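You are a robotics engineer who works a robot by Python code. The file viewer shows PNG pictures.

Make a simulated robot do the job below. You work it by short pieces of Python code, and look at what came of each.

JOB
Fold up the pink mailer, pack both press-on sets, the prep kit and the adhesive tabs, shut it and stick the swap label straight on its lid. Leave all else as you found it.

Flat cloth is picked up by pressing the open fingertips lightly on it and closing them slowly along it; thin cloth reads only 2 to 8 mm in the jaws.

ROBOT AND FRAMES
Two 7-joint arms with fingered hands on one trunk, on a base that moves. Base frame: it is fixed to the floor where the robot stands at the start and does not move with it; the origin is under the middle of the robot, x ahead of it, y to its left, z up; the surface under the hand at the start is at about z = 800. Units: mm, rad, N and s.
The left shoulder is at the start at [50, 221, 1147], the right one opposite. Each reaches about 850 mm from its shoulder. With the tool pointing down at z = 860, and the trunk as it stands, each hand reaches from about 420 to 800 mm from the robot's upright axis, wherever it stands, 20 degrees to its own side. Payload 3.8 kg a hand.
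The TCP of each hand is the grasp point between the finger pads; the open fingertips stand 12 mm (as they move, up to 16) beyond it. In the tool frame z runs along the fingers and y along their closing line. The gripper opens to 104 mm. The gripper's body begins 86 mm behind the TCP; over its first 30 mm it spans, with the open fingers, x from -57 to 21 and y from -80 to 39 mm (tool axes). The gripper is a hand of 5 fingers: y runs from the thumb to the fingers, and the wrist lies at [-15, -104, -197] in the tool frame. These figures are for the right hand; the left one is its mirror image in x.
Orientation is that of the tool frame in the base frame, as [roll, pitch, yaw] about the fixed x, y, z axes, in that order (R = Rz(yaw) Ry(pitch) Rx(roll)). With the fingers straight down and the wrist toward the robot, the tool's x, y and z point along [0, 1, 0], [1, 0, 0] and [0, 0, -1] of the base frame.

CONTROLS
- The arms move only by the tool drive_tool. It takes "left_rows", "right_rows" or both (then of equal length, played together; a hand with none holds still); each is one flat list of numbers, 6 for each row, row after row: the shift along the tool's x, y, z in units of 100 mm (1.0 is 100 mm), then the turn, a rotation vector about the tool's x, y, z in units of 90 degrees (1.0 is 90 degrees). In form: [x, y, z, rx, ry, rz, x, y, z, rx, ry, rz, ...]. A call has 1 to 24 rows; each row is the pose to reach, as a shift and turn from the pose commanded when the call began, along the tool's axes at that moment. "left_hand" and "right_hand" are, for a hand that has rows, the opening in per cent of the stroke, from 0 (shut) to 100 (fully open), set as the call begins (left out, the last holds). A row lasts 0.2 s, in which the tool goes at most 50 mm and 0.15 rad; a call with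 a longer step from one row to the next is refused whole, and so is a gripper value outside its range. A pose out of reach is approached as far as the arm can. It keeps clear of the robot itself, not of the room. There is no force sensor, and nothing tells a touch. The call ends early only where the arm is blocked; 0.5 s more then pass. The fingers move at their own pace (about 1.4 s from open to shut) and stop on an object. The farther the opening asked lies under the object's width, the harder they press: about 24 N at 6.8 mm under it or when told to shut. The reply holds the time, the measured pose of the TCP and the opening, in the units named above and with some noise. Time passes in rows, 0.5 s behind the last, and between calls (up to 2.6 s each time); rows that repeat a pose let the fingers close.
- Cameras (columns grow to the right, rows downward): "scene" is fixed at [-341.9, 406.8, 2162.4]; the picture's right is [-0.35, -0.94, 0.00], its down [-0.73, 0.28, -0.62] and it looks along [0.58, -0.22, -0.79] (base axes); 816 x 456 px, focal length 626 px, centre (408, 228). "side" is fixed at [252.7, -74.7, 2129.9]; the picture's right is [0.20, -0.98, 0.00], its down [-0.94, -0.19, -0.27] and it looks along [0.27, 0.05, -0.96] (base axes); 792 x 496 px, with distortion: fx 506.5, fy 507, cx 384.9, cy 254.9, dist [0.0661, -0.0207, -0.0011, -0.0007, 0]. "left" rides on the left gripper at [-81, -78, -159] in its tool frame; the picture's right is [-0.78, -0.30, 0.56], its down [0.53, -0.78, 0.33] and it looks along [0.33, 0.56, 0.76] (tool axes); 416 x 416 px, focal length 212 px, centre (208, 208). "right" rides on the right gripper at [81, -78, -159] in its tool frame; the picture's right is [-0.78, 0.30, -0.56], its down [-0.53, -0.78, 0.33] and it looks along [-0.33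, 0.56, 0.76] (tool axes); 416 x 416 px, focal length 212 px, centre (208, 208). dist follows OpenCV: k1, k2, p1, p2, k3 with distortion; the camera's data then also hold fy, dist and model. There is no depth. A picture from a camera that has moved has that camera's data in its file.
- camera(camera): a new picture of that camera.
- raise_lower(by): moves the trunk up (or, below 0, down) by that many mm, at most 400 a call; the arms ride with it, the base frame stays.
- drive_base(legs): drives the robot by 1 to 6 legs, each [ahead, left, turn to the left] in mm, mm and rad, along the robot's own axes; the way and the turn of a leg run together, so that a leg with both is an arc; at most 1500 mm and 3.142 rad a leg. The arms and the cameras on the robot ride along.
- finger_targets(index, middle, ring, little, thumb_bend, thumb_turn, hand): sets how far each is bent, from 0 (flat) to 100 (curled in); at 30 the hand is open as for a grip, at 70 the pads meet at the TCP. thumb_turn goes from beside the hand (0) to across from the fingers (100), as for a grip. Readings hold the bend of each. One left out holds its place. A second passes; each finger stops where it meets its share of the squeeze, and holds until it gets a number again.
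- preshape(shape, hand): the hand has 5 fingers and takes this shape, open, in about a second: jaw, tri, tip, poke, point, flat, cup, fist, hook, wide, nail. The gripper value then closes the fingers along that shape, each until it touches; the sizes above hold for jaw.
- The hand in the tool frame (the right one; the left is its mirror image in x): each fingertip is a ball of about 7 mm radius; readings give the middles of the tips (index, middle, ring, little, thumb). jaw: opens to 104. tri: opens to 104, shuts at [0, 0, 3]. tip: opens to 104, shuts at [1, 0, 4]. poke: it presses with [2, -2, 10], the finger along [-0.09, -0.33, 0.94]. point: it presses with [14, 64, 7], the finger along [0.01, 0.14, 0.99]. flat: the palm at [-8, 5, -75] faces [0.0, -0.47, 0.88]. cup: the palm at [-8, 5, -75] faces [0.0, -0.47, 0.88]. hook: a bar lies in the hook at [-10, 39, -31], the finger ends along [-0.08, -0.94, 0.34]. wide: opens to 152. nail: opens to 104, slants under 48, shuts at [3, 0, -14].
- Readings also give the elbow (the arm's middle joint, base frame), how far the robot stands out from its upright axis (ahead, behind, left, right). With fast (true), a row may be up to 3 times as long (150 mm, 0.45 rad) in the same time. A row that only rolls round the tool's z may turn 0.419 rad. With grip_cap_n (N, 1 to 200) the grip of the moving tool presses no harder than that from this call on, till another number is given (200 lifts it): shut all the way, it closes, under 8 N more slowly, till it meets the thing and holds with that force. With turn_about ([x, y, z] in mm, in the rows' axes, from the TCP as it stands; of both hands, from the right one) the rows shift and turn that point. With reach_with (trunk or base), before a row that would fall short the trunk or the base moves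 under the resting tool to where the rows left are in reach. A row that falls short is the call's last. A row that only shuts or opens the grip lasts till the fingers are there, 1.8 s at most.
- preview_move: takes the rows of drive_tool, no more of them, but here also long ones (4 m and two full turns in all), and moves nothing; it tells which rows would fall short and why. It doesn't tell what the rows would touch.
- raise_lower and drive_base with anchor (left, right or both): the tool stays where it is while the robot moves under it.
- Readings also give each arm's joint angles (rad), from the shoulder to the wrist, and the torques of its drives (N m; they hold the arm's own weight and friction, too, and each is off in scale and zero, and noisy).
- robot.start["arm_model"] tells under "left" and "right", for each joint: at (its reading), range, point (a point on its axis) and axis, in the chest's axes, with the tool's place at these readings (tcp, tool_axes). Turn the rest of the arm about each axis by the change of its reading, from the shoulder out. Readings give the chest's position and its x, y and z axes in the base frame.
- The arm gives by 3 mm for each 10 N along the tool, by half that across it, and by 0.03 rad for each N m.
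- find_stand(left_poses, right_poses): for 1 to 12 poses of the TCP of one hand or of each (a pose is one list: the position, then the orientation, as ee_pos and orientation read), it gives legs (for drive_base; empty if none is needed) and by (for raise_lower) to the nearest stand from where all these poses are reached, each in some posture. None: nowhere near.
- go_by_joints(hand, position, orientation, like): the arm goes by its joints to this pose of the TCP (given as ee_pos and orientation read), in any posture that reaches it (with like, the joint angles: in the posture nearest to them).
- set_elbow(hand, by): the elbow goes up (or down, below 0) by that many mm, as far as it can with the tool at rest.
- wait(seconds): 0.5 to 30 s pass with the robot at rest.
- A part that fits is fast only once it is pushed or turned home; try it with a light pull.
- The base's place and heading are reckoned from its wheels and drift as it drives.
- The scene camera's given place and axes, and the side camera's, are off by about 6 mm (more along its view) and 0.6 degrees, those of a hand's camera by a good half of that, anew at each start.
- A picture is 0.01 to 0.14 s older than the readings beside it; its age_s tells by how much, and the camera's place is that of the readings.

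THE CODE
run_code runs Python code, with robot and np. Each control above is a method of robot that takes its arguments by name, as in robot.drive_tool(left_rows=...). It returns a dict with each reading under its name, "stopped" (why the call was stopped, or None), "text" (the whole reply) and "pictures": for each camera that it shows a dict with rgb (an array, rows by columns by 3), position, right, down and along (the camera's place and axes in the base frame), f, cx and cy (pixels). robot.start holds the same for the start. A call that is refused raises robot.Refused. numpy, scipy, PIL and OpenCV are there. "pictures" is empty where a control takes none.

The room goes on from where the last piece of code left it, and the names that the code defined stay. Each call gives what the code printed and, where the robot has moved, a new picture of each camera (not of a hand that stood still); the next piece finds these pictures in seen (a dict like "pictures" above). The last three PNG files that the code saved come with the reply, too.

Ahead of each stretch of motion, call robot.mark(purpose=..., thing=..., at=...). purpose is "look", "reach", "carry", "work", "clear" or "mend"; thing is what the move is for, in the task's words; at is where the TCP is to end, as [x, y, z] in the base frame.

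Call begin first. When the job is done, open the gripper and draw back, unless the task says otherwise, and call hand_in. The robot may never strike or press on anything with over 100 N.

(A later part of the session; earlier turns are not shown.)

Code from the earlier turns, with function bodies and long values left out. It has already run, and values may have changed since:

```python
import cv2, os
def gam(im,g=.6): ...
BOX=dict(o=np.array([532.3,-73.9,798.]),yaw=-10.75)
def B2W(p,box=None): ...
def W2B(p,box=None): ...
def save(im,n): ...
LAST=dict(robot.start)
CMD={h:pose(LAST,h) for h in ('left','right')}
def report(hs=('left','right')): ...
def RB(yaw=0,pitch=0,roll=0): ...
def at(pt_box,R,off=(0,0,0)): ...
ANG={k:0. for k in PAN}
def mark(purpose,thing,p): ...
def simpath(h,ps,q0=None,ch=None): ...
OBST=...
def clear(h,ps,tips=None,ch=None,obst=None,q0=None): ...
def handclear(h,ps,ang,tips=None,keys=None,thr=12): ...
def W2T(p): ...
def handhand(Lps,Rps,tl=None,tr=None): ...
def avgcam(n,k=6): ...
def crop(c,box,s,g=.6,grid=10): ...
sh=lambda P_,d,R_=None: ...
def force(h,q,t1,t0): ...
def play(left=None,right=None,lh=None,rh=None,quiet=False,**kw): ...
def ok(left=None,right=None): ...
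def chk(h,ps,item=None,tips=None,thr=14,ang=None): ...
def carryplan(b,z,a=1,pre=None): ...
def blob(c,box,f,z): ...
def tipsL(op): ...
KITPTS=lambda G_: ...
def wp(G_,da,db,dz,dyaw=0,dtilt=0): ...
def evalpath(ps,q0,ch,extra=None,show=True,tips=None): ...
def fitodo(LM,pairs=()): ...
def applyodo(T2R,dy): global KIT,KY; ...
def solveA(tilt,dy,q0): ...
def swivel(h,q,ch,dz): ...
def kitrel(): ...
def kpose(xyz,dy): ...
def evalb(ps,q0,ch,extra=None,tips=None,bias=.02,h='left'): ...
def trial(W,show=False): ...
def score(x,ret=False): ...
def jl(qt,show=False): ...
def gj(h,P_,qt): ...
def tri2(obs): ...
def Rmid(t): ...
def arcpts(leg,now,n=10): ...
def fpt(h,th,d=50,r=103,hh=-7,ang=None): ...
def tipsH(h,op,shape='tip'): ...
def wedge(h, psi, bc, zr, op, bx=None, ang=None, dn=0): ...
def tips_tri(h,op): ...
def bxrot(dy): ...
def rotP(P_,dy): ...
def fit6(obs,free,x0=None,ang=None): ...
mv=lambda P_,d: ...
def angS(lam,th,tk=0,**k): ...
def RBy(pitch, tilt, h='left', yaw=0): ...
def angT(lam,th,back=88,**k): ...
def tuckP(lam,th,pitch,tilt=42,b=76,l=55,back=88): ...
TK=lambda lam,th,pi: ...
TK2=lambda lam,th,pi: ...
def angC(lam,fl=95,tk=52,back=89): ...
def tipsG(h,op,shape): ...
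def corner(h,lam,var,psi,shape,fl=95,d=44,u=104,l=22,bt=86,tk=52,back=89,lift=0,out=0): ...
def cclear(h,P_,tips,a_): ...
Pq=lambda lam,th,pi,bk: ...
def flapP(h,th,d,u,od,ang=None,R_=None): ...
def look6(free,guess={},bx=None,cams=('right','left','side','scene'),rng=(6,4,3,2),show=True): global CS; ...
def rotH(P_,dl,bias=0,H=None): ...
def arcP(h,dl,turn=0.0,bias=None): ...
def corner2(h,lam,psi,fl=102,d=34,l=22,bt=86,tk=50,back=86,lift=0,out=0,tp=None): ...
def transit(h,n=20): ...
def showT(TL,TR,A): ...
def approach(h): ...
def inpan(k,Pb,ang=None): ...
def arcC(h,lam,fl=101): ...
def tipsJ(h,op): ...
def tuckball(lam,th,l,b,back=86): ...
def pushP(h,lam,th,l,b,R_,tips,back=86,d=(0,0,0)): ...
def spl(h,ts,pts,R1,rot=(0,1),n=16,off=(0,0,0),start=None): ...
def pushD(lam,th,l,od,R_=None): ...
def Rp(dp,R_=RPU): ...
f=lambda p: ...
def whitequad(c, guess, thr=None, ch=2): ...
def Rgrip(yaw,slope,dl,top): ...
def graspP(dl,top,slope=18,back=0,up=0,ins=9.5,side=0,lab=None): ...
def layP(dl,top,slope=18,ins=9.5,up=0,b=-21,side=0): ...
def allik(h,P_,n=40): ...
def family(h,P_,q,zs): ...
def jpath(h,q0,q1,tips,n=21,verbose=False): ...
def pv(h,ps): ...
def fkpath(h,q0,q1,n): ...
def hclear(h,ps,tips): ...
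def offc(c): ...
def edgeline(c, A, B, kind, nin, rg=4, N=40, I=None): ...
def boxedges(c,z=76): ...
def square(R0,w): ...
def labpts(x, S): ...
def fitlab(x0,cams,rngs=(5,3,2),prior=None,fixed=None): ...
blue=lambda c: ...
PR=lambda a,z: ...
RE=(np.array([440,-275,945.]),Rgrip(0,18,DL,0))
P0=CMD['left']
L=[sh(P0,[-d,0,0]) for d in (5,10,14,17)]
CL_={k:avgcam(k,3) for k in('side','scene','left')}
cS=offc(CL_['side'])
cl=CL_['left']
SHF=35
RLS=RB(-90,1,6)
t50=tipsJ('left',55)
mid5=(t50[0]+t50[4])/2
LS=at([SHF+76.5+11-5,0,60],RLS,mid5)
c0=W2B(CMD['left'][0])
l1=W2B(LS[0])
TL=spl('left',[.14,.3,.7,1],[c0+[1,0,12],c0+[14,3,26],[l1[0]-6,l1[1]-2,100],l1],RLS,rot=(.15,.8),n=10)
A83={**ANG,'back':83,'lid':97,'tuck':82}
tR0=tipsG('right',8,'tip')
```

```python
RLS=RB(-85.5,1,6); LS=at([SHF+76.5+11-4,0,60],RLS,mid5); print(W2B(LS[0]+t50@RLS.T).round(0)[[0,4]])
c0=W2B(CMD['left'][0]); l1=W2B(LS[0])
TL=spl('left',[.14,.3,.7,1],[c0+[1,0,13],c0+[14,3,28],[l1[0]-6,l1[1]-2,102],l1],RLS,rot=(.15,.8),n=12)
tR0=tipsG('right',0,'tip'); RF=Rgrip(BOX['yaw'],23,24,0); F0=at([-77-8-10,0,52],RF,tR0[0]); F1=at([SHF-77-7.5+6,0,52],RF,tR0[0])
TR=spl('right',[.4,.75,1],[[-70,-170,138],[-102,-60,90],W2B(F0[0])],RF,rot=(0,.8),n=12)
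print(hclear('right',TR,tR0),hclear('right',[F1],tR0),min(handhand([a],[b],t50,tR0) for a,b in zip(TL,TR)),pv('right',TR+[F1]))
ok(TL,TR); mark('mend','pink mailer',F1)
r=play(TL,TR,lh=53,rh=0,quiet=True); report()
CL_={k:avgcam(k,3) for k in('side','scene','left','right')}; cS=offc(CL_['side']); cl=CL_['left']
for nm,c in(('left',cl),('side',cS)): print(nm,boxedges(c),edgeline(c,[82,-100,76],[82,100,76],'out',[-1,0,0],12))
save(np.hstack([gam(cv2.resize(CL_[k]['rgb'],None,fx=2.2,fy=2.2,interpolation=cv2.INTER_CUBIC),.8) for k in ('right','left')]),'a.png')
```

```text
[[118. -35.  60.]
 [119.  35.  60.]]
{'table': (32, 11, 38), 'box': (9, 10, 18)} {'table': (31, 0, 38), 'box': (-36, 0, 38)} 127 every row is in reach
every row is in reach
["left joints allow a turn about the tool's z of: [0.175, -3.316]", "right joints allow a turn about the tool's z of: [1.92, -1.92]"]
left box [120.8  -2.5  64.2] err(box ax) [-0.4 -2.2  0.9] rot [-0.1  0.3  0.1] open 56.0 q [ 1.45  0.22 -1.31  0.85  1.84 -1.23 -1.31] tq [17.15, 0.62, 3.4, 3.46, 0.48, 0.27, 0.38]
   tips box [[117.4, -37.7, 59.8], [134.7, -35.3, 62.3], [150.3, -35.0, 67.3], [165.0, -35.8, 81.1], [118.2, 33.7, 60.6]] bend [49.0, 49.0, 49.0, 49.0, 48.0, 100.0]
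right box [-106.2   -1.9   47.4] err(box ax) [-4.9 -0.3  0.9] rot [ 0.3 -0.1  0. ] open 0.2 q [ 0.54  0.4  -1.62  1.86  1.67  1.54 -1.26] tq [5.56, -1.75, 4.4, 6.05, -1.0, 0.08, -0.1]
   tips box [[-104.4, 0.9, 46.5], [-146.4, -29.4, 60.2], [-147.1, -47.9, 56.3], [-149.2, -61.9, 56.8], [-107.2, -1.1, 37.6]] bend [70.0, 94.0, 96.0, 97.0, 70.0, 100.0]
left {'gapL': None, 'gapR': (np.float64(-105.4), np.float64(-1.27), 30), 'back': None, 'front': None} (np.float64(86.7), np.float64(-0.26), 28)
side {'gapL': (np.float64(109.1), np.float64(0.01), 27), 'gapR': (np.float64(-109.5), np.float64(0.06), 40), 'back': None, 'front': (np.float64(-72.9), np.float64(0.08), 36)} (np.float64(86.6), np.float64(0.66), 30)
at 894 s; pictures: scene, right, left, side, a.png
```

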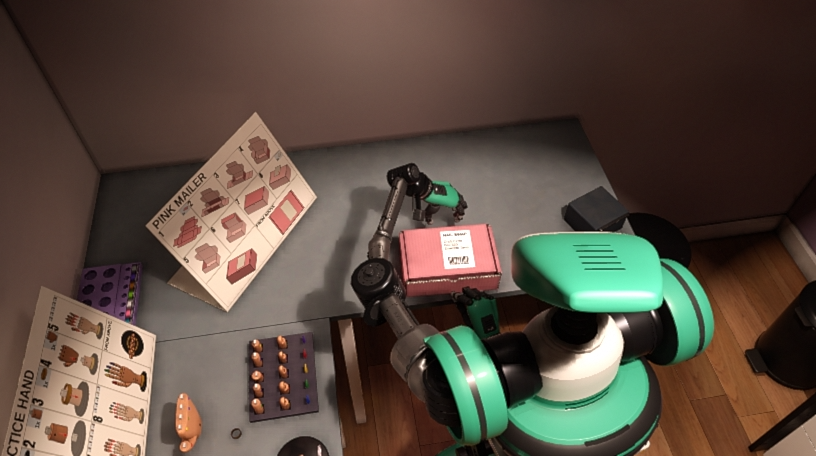

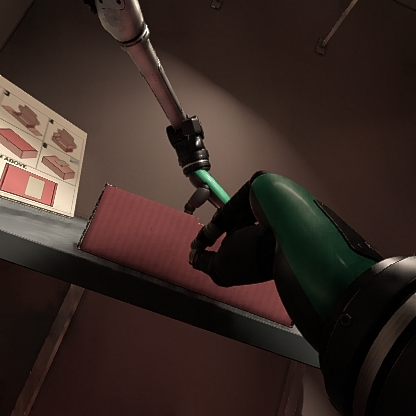

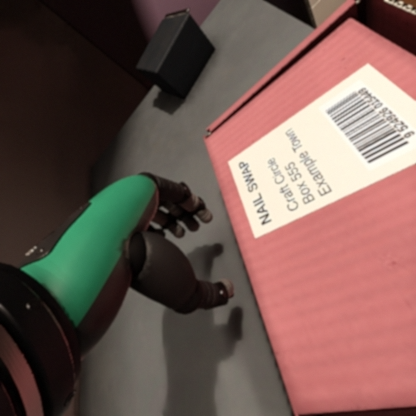

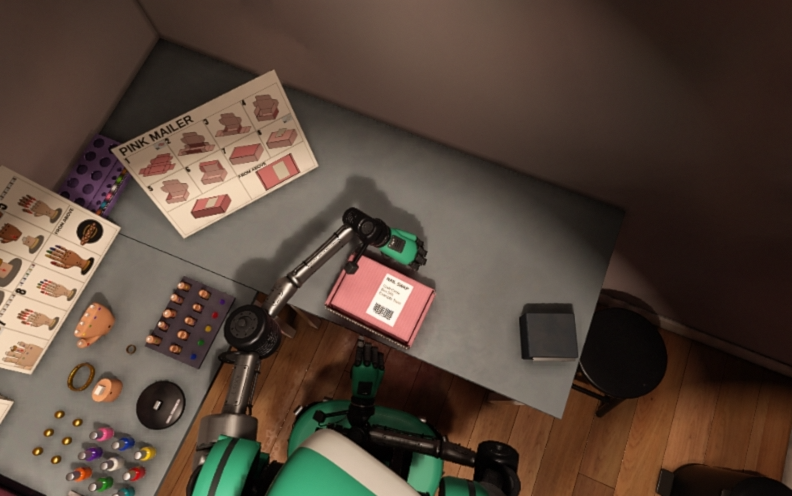

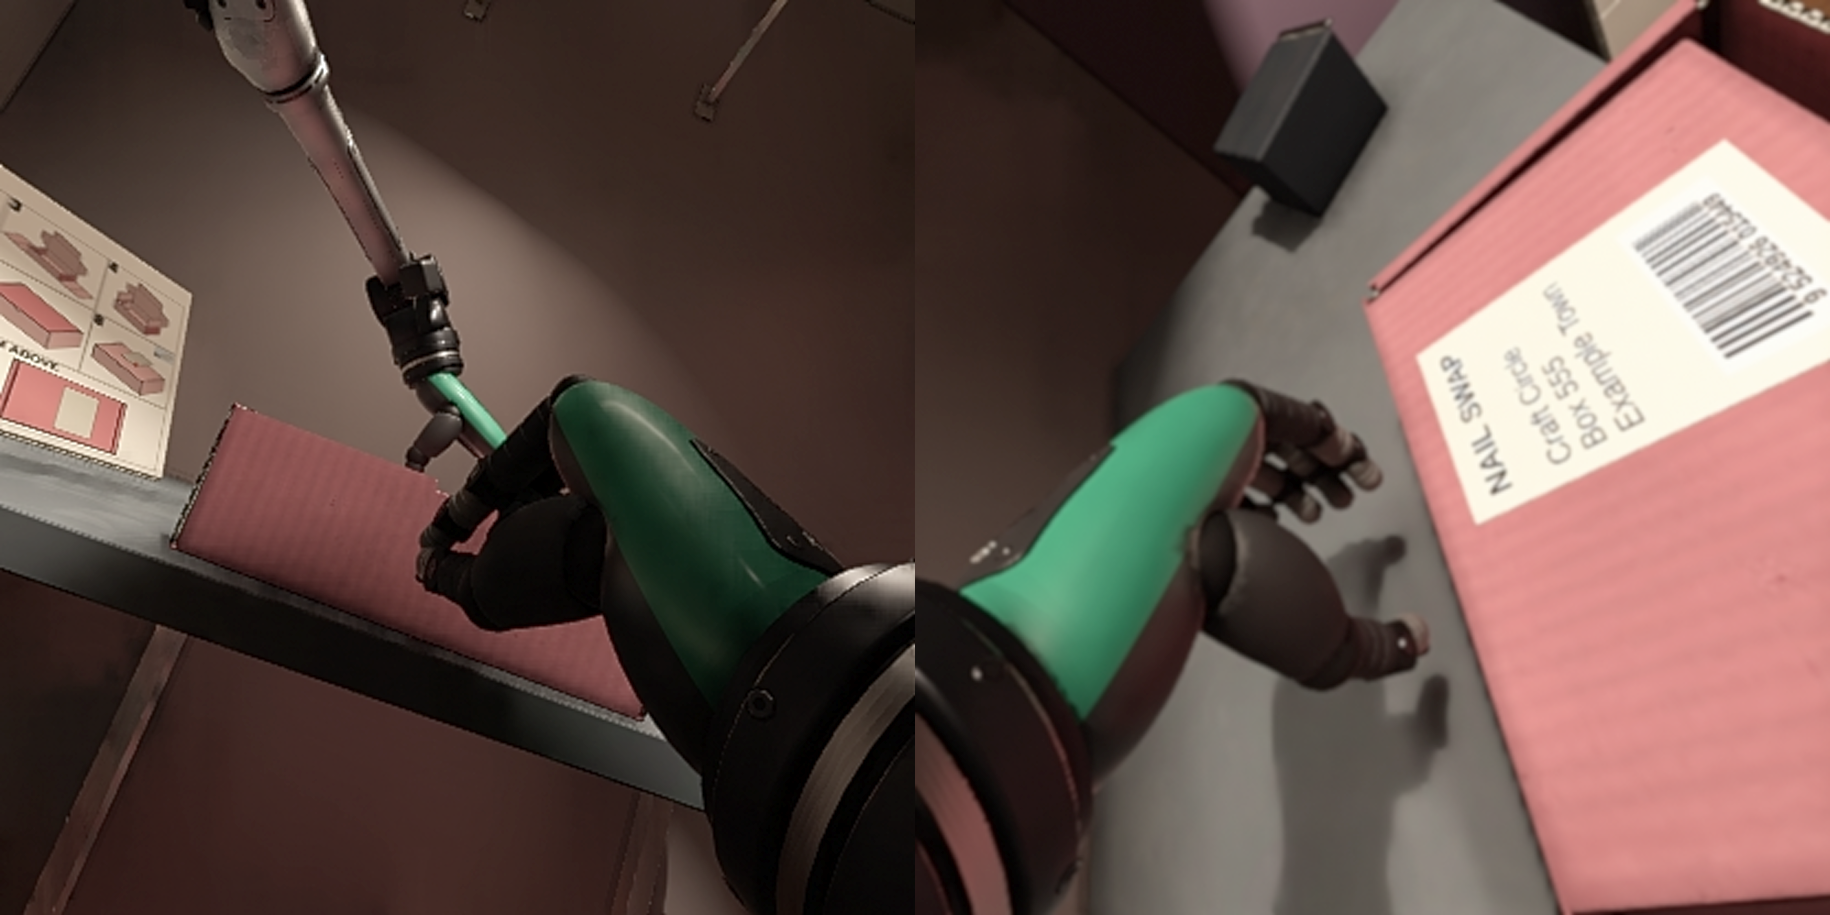

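```python
P0=CMD['right']; R=[sh(P0,[d,0,z]) for d,z in ((14,3),(25,4),(36,4),(45,4),(52,4),(58,4))]
ok(None,R); t0={h:LAST[h+'_joint torques'] for h in('left','right')}; r=play(None,R,quiet=True); report()
for h in t0: print(h,force(h,LAST[h+'_joint angles'],LAST[h+'_joint torques'],t0[h]))
CL_={k:avgcam(k,3) for k in('side','scene','left','right')}; cS=offc(CL_['side']); cl=CL_['left']
save(crop(CL_['side'],(320,235,450,350),9,g=.9,grid=10),'b.png')
save(np.hstack([gam(cv2.resize(CL_[k]['rgb'],None,fx=2.2,fy=2.2,interpolation=cv2.INTER_CUBIC),.8) for k in ('right','left')]),'a.png')
```

```text
every row is in reach
["right joints allow a turn about the tool's z of: [2.094, -1.92]"]
left box [121.9  -3.1  63.5] err(box ax) [ 0.7 -2.9  0.2] rot [ 0.  -0.   0.1] open 55.6 q [ 1.45  0.22 -1.31  0.85  1.84 -1.23 -1.31] tq [16.81, -0.44, 2.98, 4.04, 0.8, -1.09, 0.44]
   tips box [[120.1, -38.4, 59.7], [135.8, -35.9, 61.5], [151.4, -35.6, 66.6], [166.0, -36.5, 80.5], [121.1, 32.8, 60.7]] bend [49.0, 49.0, 49.0, 49.0, 49.0, 100.0]
right box [-49.3  -1.1  52.2] err(box ax) [-6.   0.6  1.7] rot [0.3 0.1 0.2] open 0.2 q [ 0.62  0.44 -1.55  1.83  1.76  1.44 -1.2 ] tq [8.38, 0.63, 7.53, 3.82, -0.43, 0.56, -0.21]
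   tips box [[-47.5, 1.8, 51.3], [-96.0, -31.9, 69.5], [-96.2, -51.1, 67.1], [-95.9, -62.9, 66.6], [-49.8, -0.8, 43.0]] bend [71.0, 100.0, 100.0, 100.0, 70.0, 100.0]
left (array([-5.9,  0.3,  1.5]), array([ 0.4, -0.9, -0. , -0.2, -0.1, -0.1, -0.2]))
right (array([10.1,  1.5, -1.1]), array([ 0.3,  0.4, -0.2, -0. , -0. , -0. ,  0. ]))
at 896 s; pictures: scene, right, side, b.png, a.png
```

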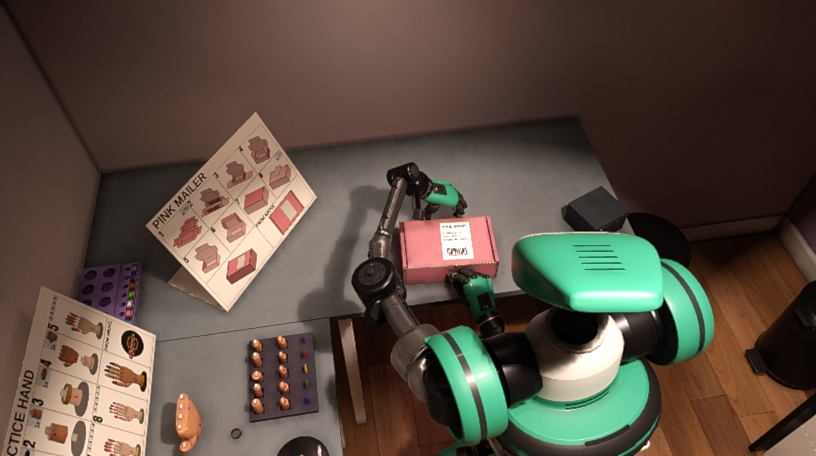

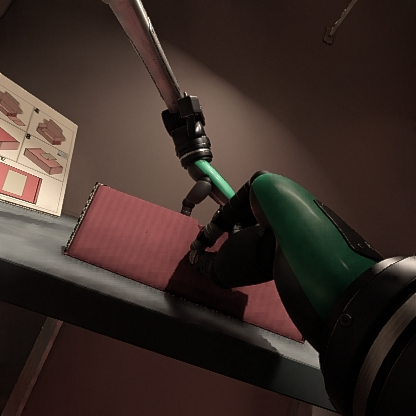

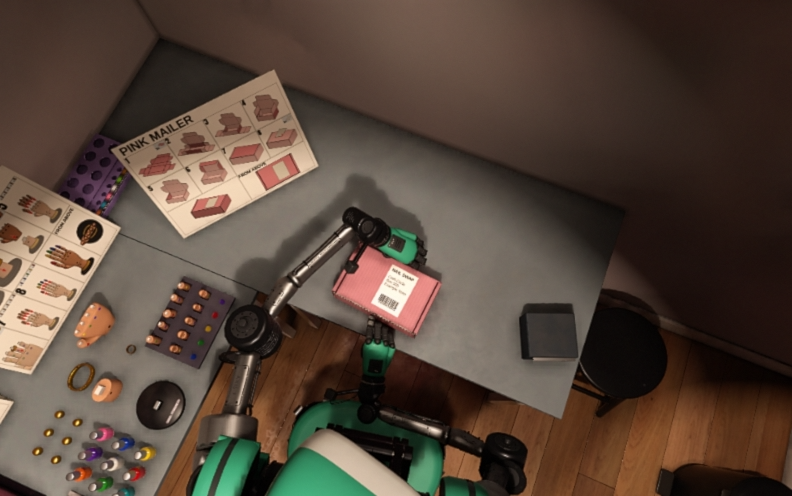

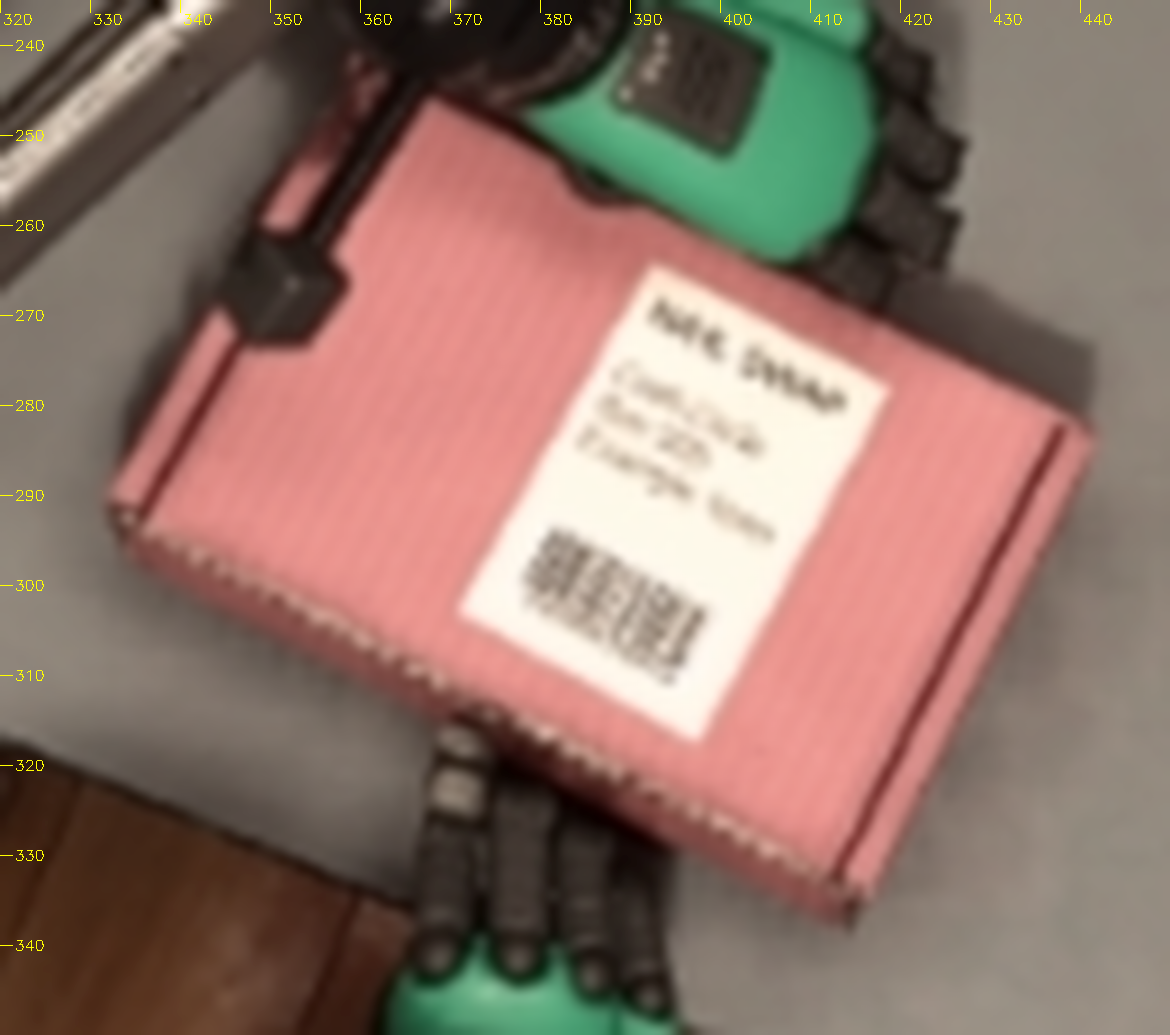

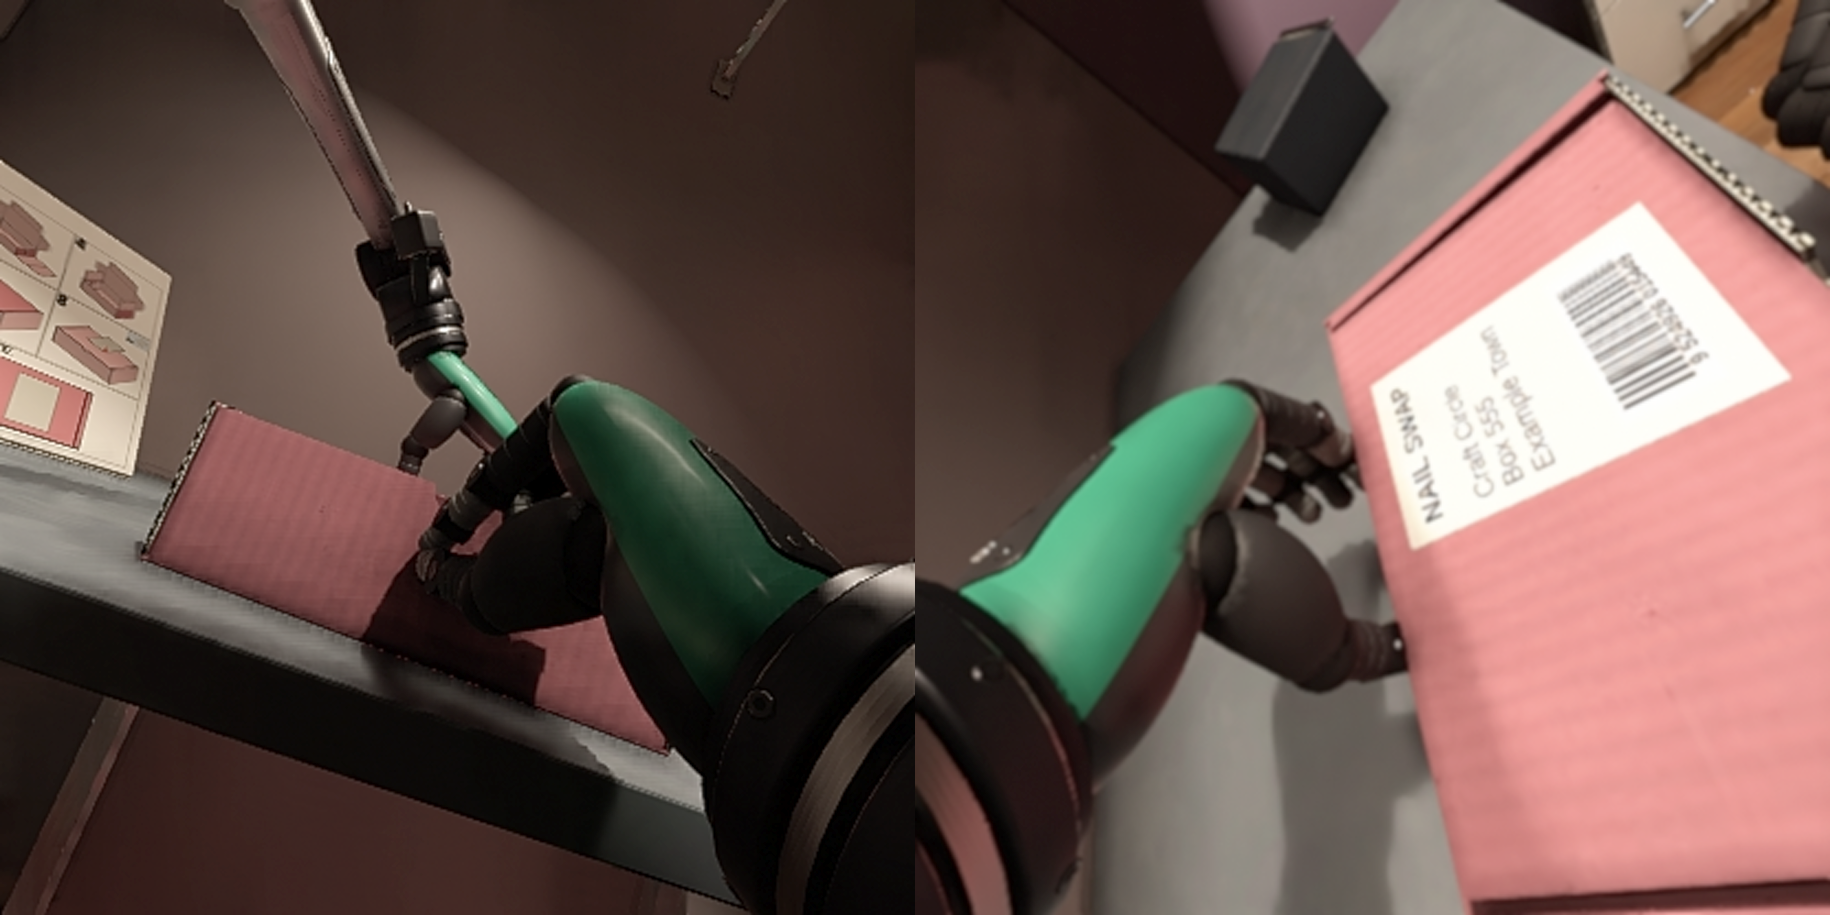

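```python
BOX.update(o=B2W([36,0,0])); OBST['box']=(BOX['o']+[0,0,38],BOX['yaw'],np.array([78.,120,38]))
c0=W2B(CMD['left'][0]); TL=spl('left',[.1,.4,.7,1],[c0+[5,0,3],c0+[8,8,75],[50,100,190],[-10,200,210]],RB(-70,4,0),rot=(.3,1),n=11)
c0=W2B(CMD['right'][0]); TR=spl('right',[.1,.25,.6,1],[c0+[-14,-1,0],c0+[-38,-12,14],[-112,-140,125],[-30,-265,165]],RE[1],rot=(.3,1),n=11)
_=clear('left',TL,tips=tipsJ('left',100)); _=clear('right',TR,tips=tipsG('right',70,'tip')); print(hclear('right',TR[3:],tipsG('right',100,'tip')))
ok(TL,TR); mark('clear','pink mailer',TL[-1])
r=play(TL[:3],TR[:3],quiet=True); r=play(TL[3:],TR[3:],lh=100,rh=100,quiet=True); report()
CL_={k:avgcam(k,5) for k in('side','scene','left','right')}; cS=offc(CL_['side']); cl=CL_['left']
save(crop(CL_['side'],(320,230,455,350),9,g=.9,grid=10),'b.png')
save(np.hstack([gam(cv2.resize(CL_[k]['rgb'],None,fx=2.2,fy=2.2,interpolation=cv2.INTER_CUBIC),.8) for k in ('right','left')]),'a.png')
```

```text
left n 11 ikerr 0.0 q [ 1.56  0.84 -1.16  1.27  2.01 -1.47 -1.06] elbow [ 261.  384. 1122.] min elbow z 1077 {('box', 'hand'): (-1, 0, 19)}
right n 11 ikerr 0.0 q [ 0.73  1.56 -1.53  2.4   1.67  1.26 -0.71] elbow [  71. -551. 1117.] min elbow z 894 {('table', 'hand'): (2, 0, 38), ('box', 'hand'): (4, 0, 18)}
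{'table': (23, 0, 38), 'box': (45, 0, 44)}
every row is in reach
["left joints allow a turn about the tool's z of: [0.175, -3.316]", "right joints allow a turn about the tool's z of: [2.094, -1.92]"]
["left joints allow a turn about the tool's z of: [0.873, -4.014]", "right joints allow a turn about the tool's z of: [0.698, -2.443]"]
left box [ -9.9 197.6 210.4] err(box ax) [ 0.1 -2.4  0.4] rot [ 0.  -0.2  0.1] open 97.8 q [ 1.55  0.84 -1.15  1.27  2.   -1.47 -1.05] tq [15.98, 1.67, 5.2, 1.77, 0.46, 0.16, 0.33]
   tips box [[3.2, 144.8, 210.2], [20.1, 145.7, 210.0], [36.5, 151.9, 213.7], [49.2, 160.7, 234.0], [-30.4, 253.7, 204.7]] bend [33.0, 30.0, 30.0, 30.0, 34.0, 97.0]
right box [ -31.1 -266.6  164.3] err(box ax) [-1.1 -1.6 -0.7] rot [0.  0.1 0.1] open 97.1 q [ 0.69  1.56 -1.49  2.4   1.67  1.26 -0.7 ] tq [3.59, 7.06, 5.36, 3.75, -0.62, 0.78, -0.12]
   tips box [[-11.8, -261.0, 219.0], [-69.4, -295.3, 174.7], [-68.7, -313.7, 172.4], [-69.6, -326.9, 173.4], [-47.8, -270.6, 105.6]] bend [31.0, 93.0, 95.0, 96.0, 30.0, 97.0]
at 921 s; pictures: scene, right, left, side, b.png, a.png
```

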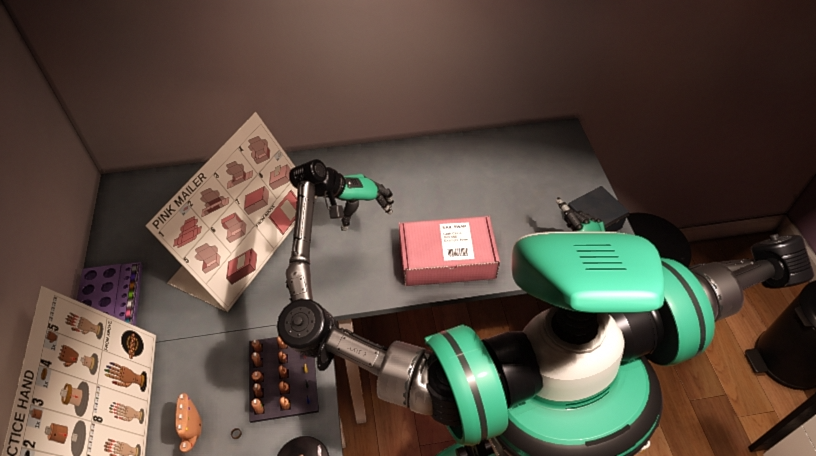

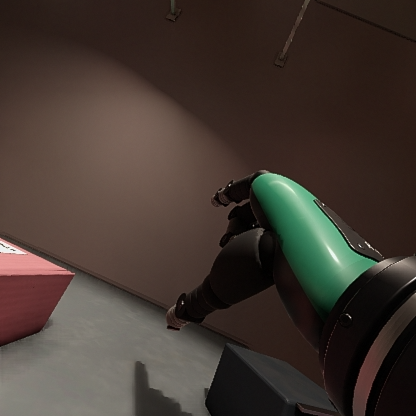

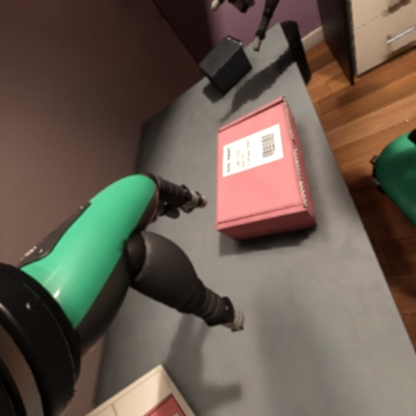

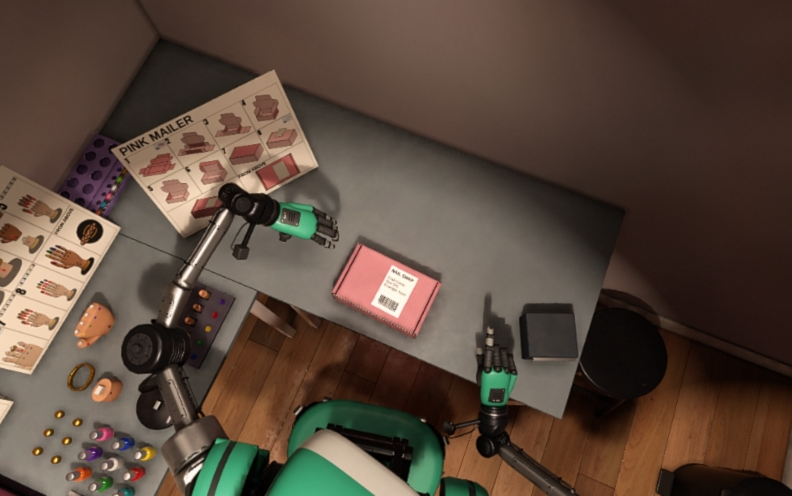

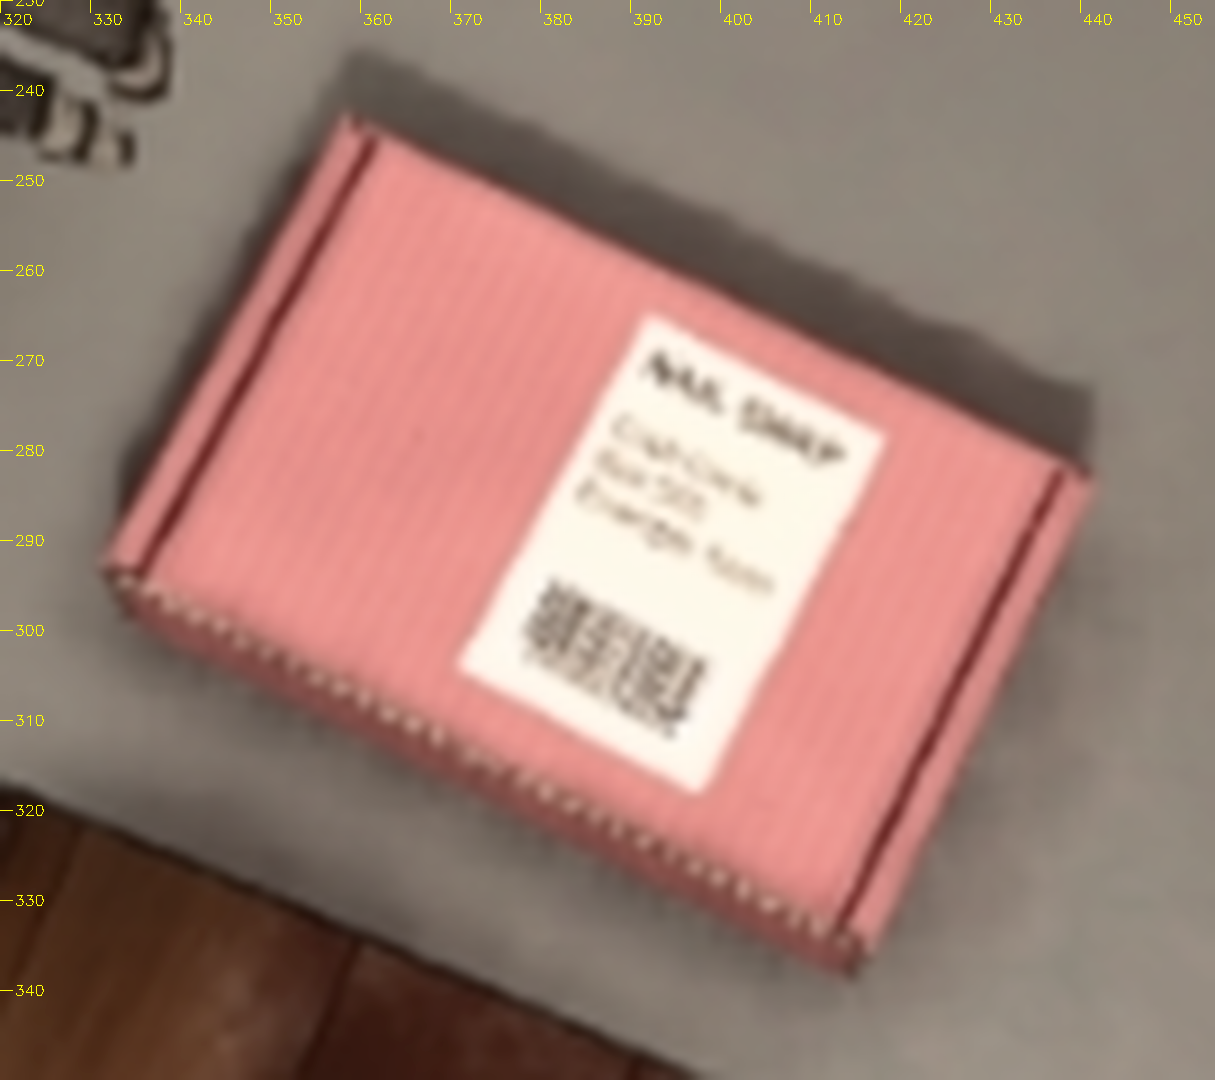

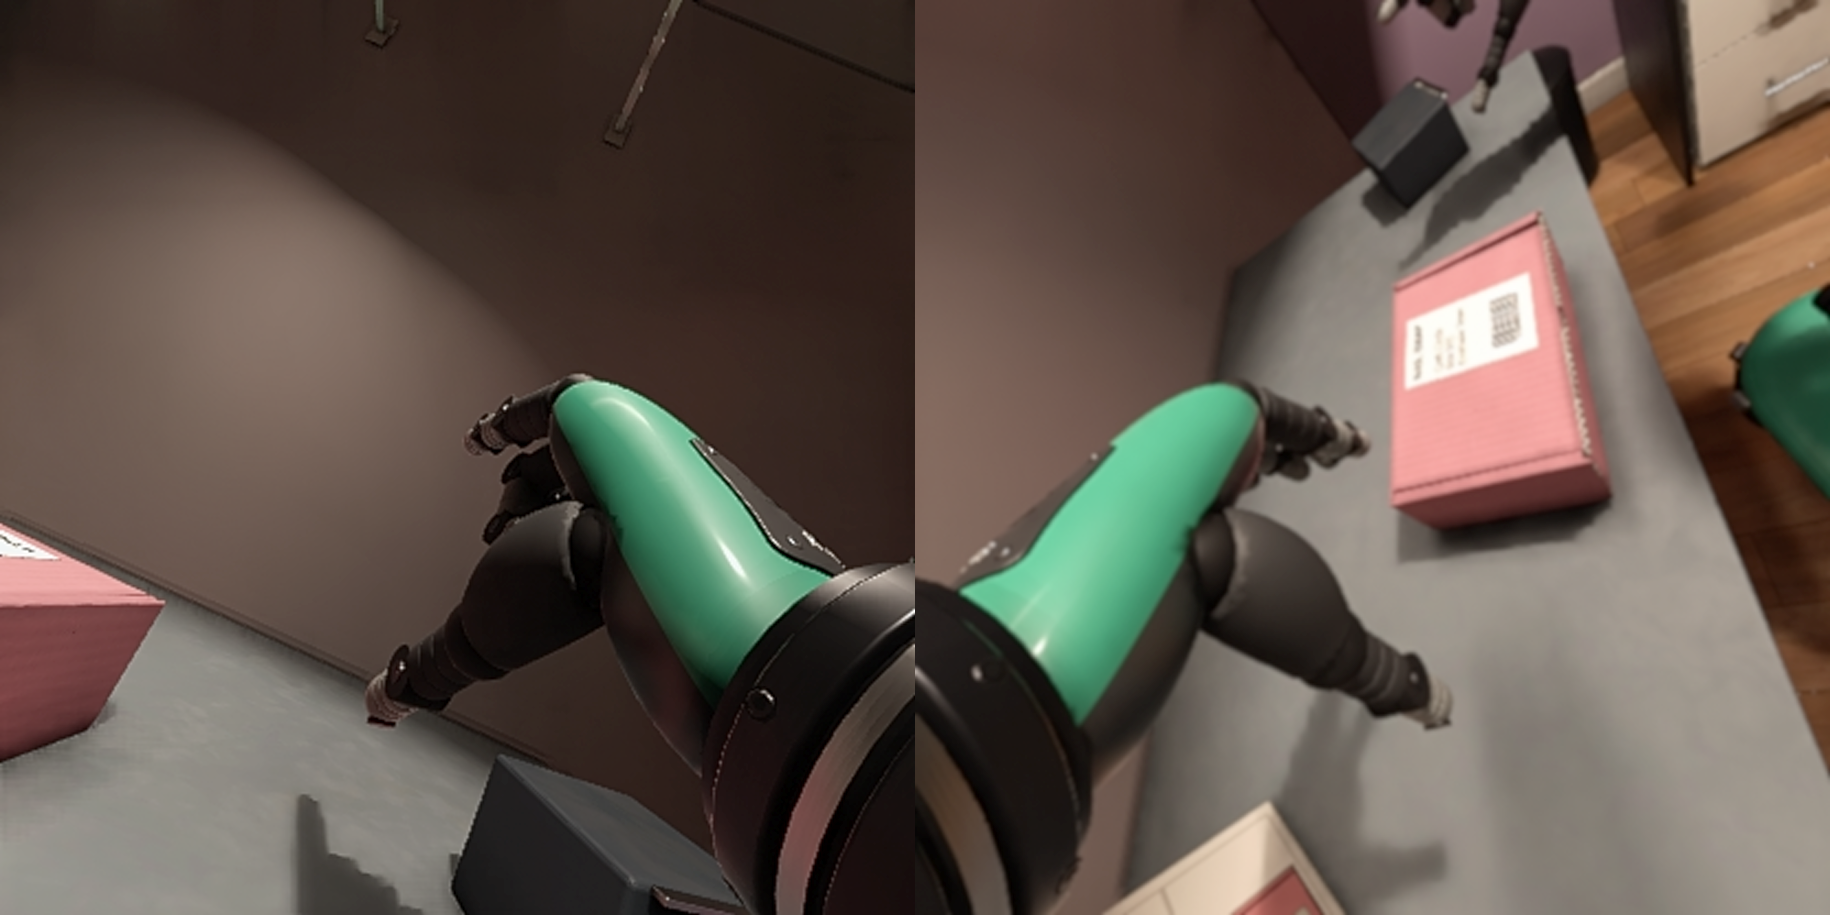

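```python
e=boxedges(cS); print(e)
BOX.update(o=B2W([e['back'][0]-76.5,(e['gapL'][0]+e['gapR'][0])/2,0]),yaw=BOX['yaw']+np.mean([e['gapL'][1],e['gapR'][1],e['back'][1]]))
for nm,cm in(('side',[(cS,blue(cS),2.,18)]),('scene',[(offc(CL_['scene']),blue(CL_['scene']),1.5,18)]),('left',[(cl,blue(cl),1.,15)])):
    print(nm,boxedges(cm[0][0])); xf=fitlab([-55,-21,76.5,-1,0,0,0,0],cm,rngs=(7,4,2),prior=[.02,.02,3,.02,3,30,30,30])
xf=fitlab([-55,-21,76.5,-1,0,0,0,0],[(cS,blue(cS),2.,18),(offc(CL_['scene']),blue(CL_['scene']),1.5,18),(cl,blue(cl),1.,15)],rngs=(5,3,2))
print(W2T(B2W([[-76,-118,0],[-76,118,0]])).round(0))
S0=robot.start['pictures']
save(np.vstack([np.hstack([S0['side']['rgb'],CL_['side']['rgb'].astype(np.uint8)]),np.hstack([S0['scene']['rgb'],CL_['scene']['rgb'].astype(np.uint8)])[:, :1584]]),'a.png')
save(crop(cl,(195,80,335,255),6,g=.8,grid=20),'b.png')
```

```text
{'gapL': (np.float64(107.3), np.float64(0.06), 40), 'gapR': (np.float64(-111.4), np.float64(-0.21), 40), 'back': (np.float64(76.2), np.float64(-0.1), 39), 'front': None}
side {'gapL': (np.float64(109.4), np.float64(0.15), 40), 'gapR': (np.float64(-109.3), np.float64(-0.12), 40), 'back': (np.float64(76.5), np.float64(-0.04), 40), 'front': None}
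lab [-5.687e+01 -2.058e+01  7.656e+01 -1.390e+00  4.000e-02 -0.000e+00
 -0.000e+00 -0.000e+00] n [100] med 0.2 far [[58.3, 14.7, 76.6], [56.5, -61.4, 76.5]]
scene {'gapL': (np.float64(110.1), np.float64(-0.17), 40), 'gapR': (np.float64(-108.6), np.float64(-0.28), 40), 'back': (np.float64(74.3), np.float64(-0.07), 40), 'front': None}
lab [-7.6070e+01 -1.5380e+01  1.0034e+02 -1.7500e+00  3.0000e-02 -0.0000e+00
 -0.0000e+00 -0.0000e+00] n [100] med 0.16 far [[39.3, 19.2, 100.4], [37.0, -56.9, 100.3]]
left {'gapL': (np.float64(109.8), np.float64(-0.41), 40), 'gapR': (np.float64(-107.2), np.float64(-1.15), 40), 'back': (np.float64(75.8), np.float64(-0.04), 40), 'front': None}
lab [-55.42 -15.31  78.47  -2.67  -0.    -0.    -0.    -0.  ] n [100] med 0.1 far [[60.5, 17.4, 78.5], [57.0, -58.7, 78.5]]
lab [-56.32 -20.22  71.5   -1.51  -0.68  -3.87  -0.94  -2.8 ] n [100, 100, 94] med 0.19 far [[58.8, 14.9, 76.1], [56.8, -61.2, 77.0]]
[[-106.  -65.    0.]
 [ -88.  171.    0.]]
at 921 s; pictures: a.png, b.png
```

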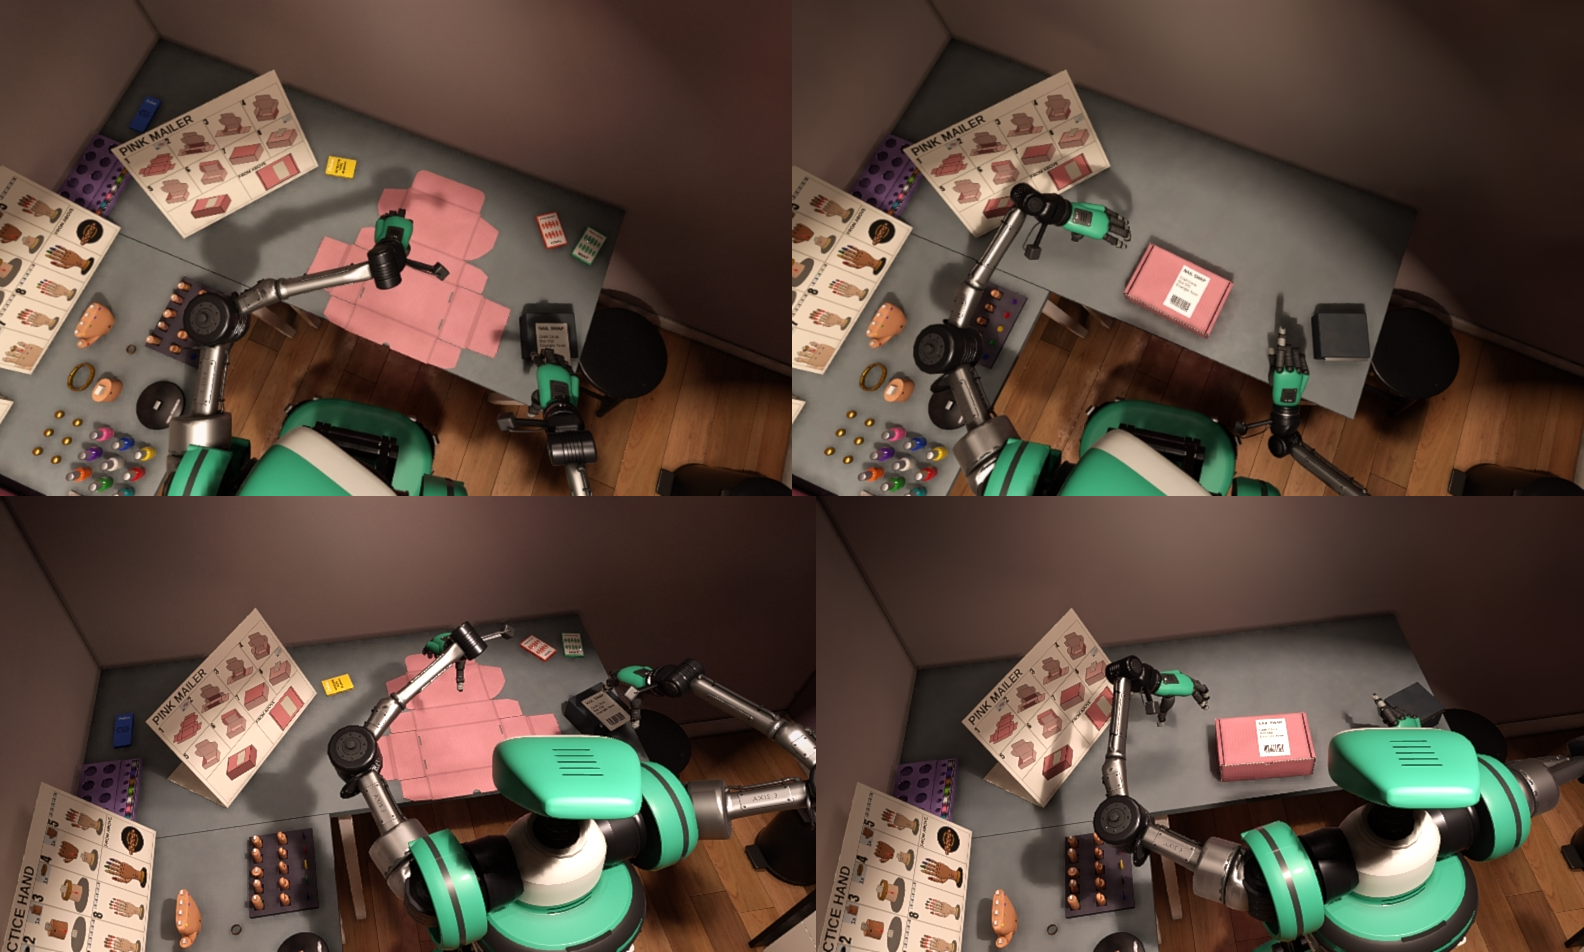

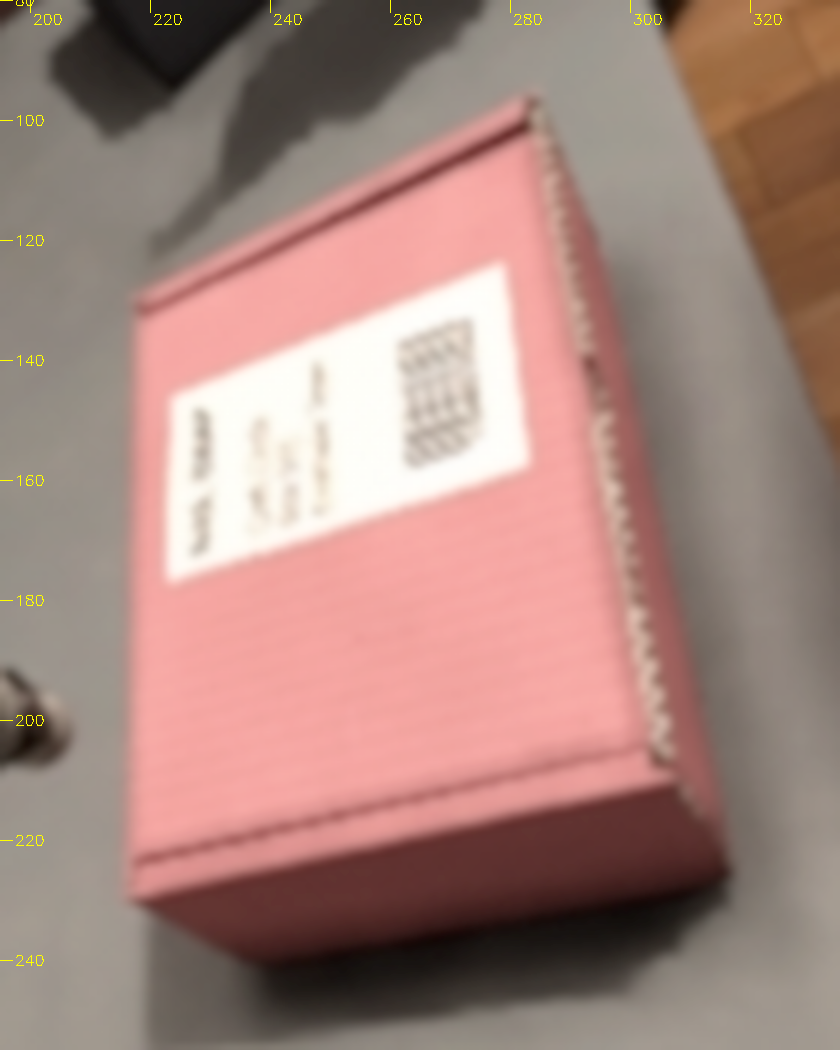

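Request:
hand_in()

```text
Handed in.
```

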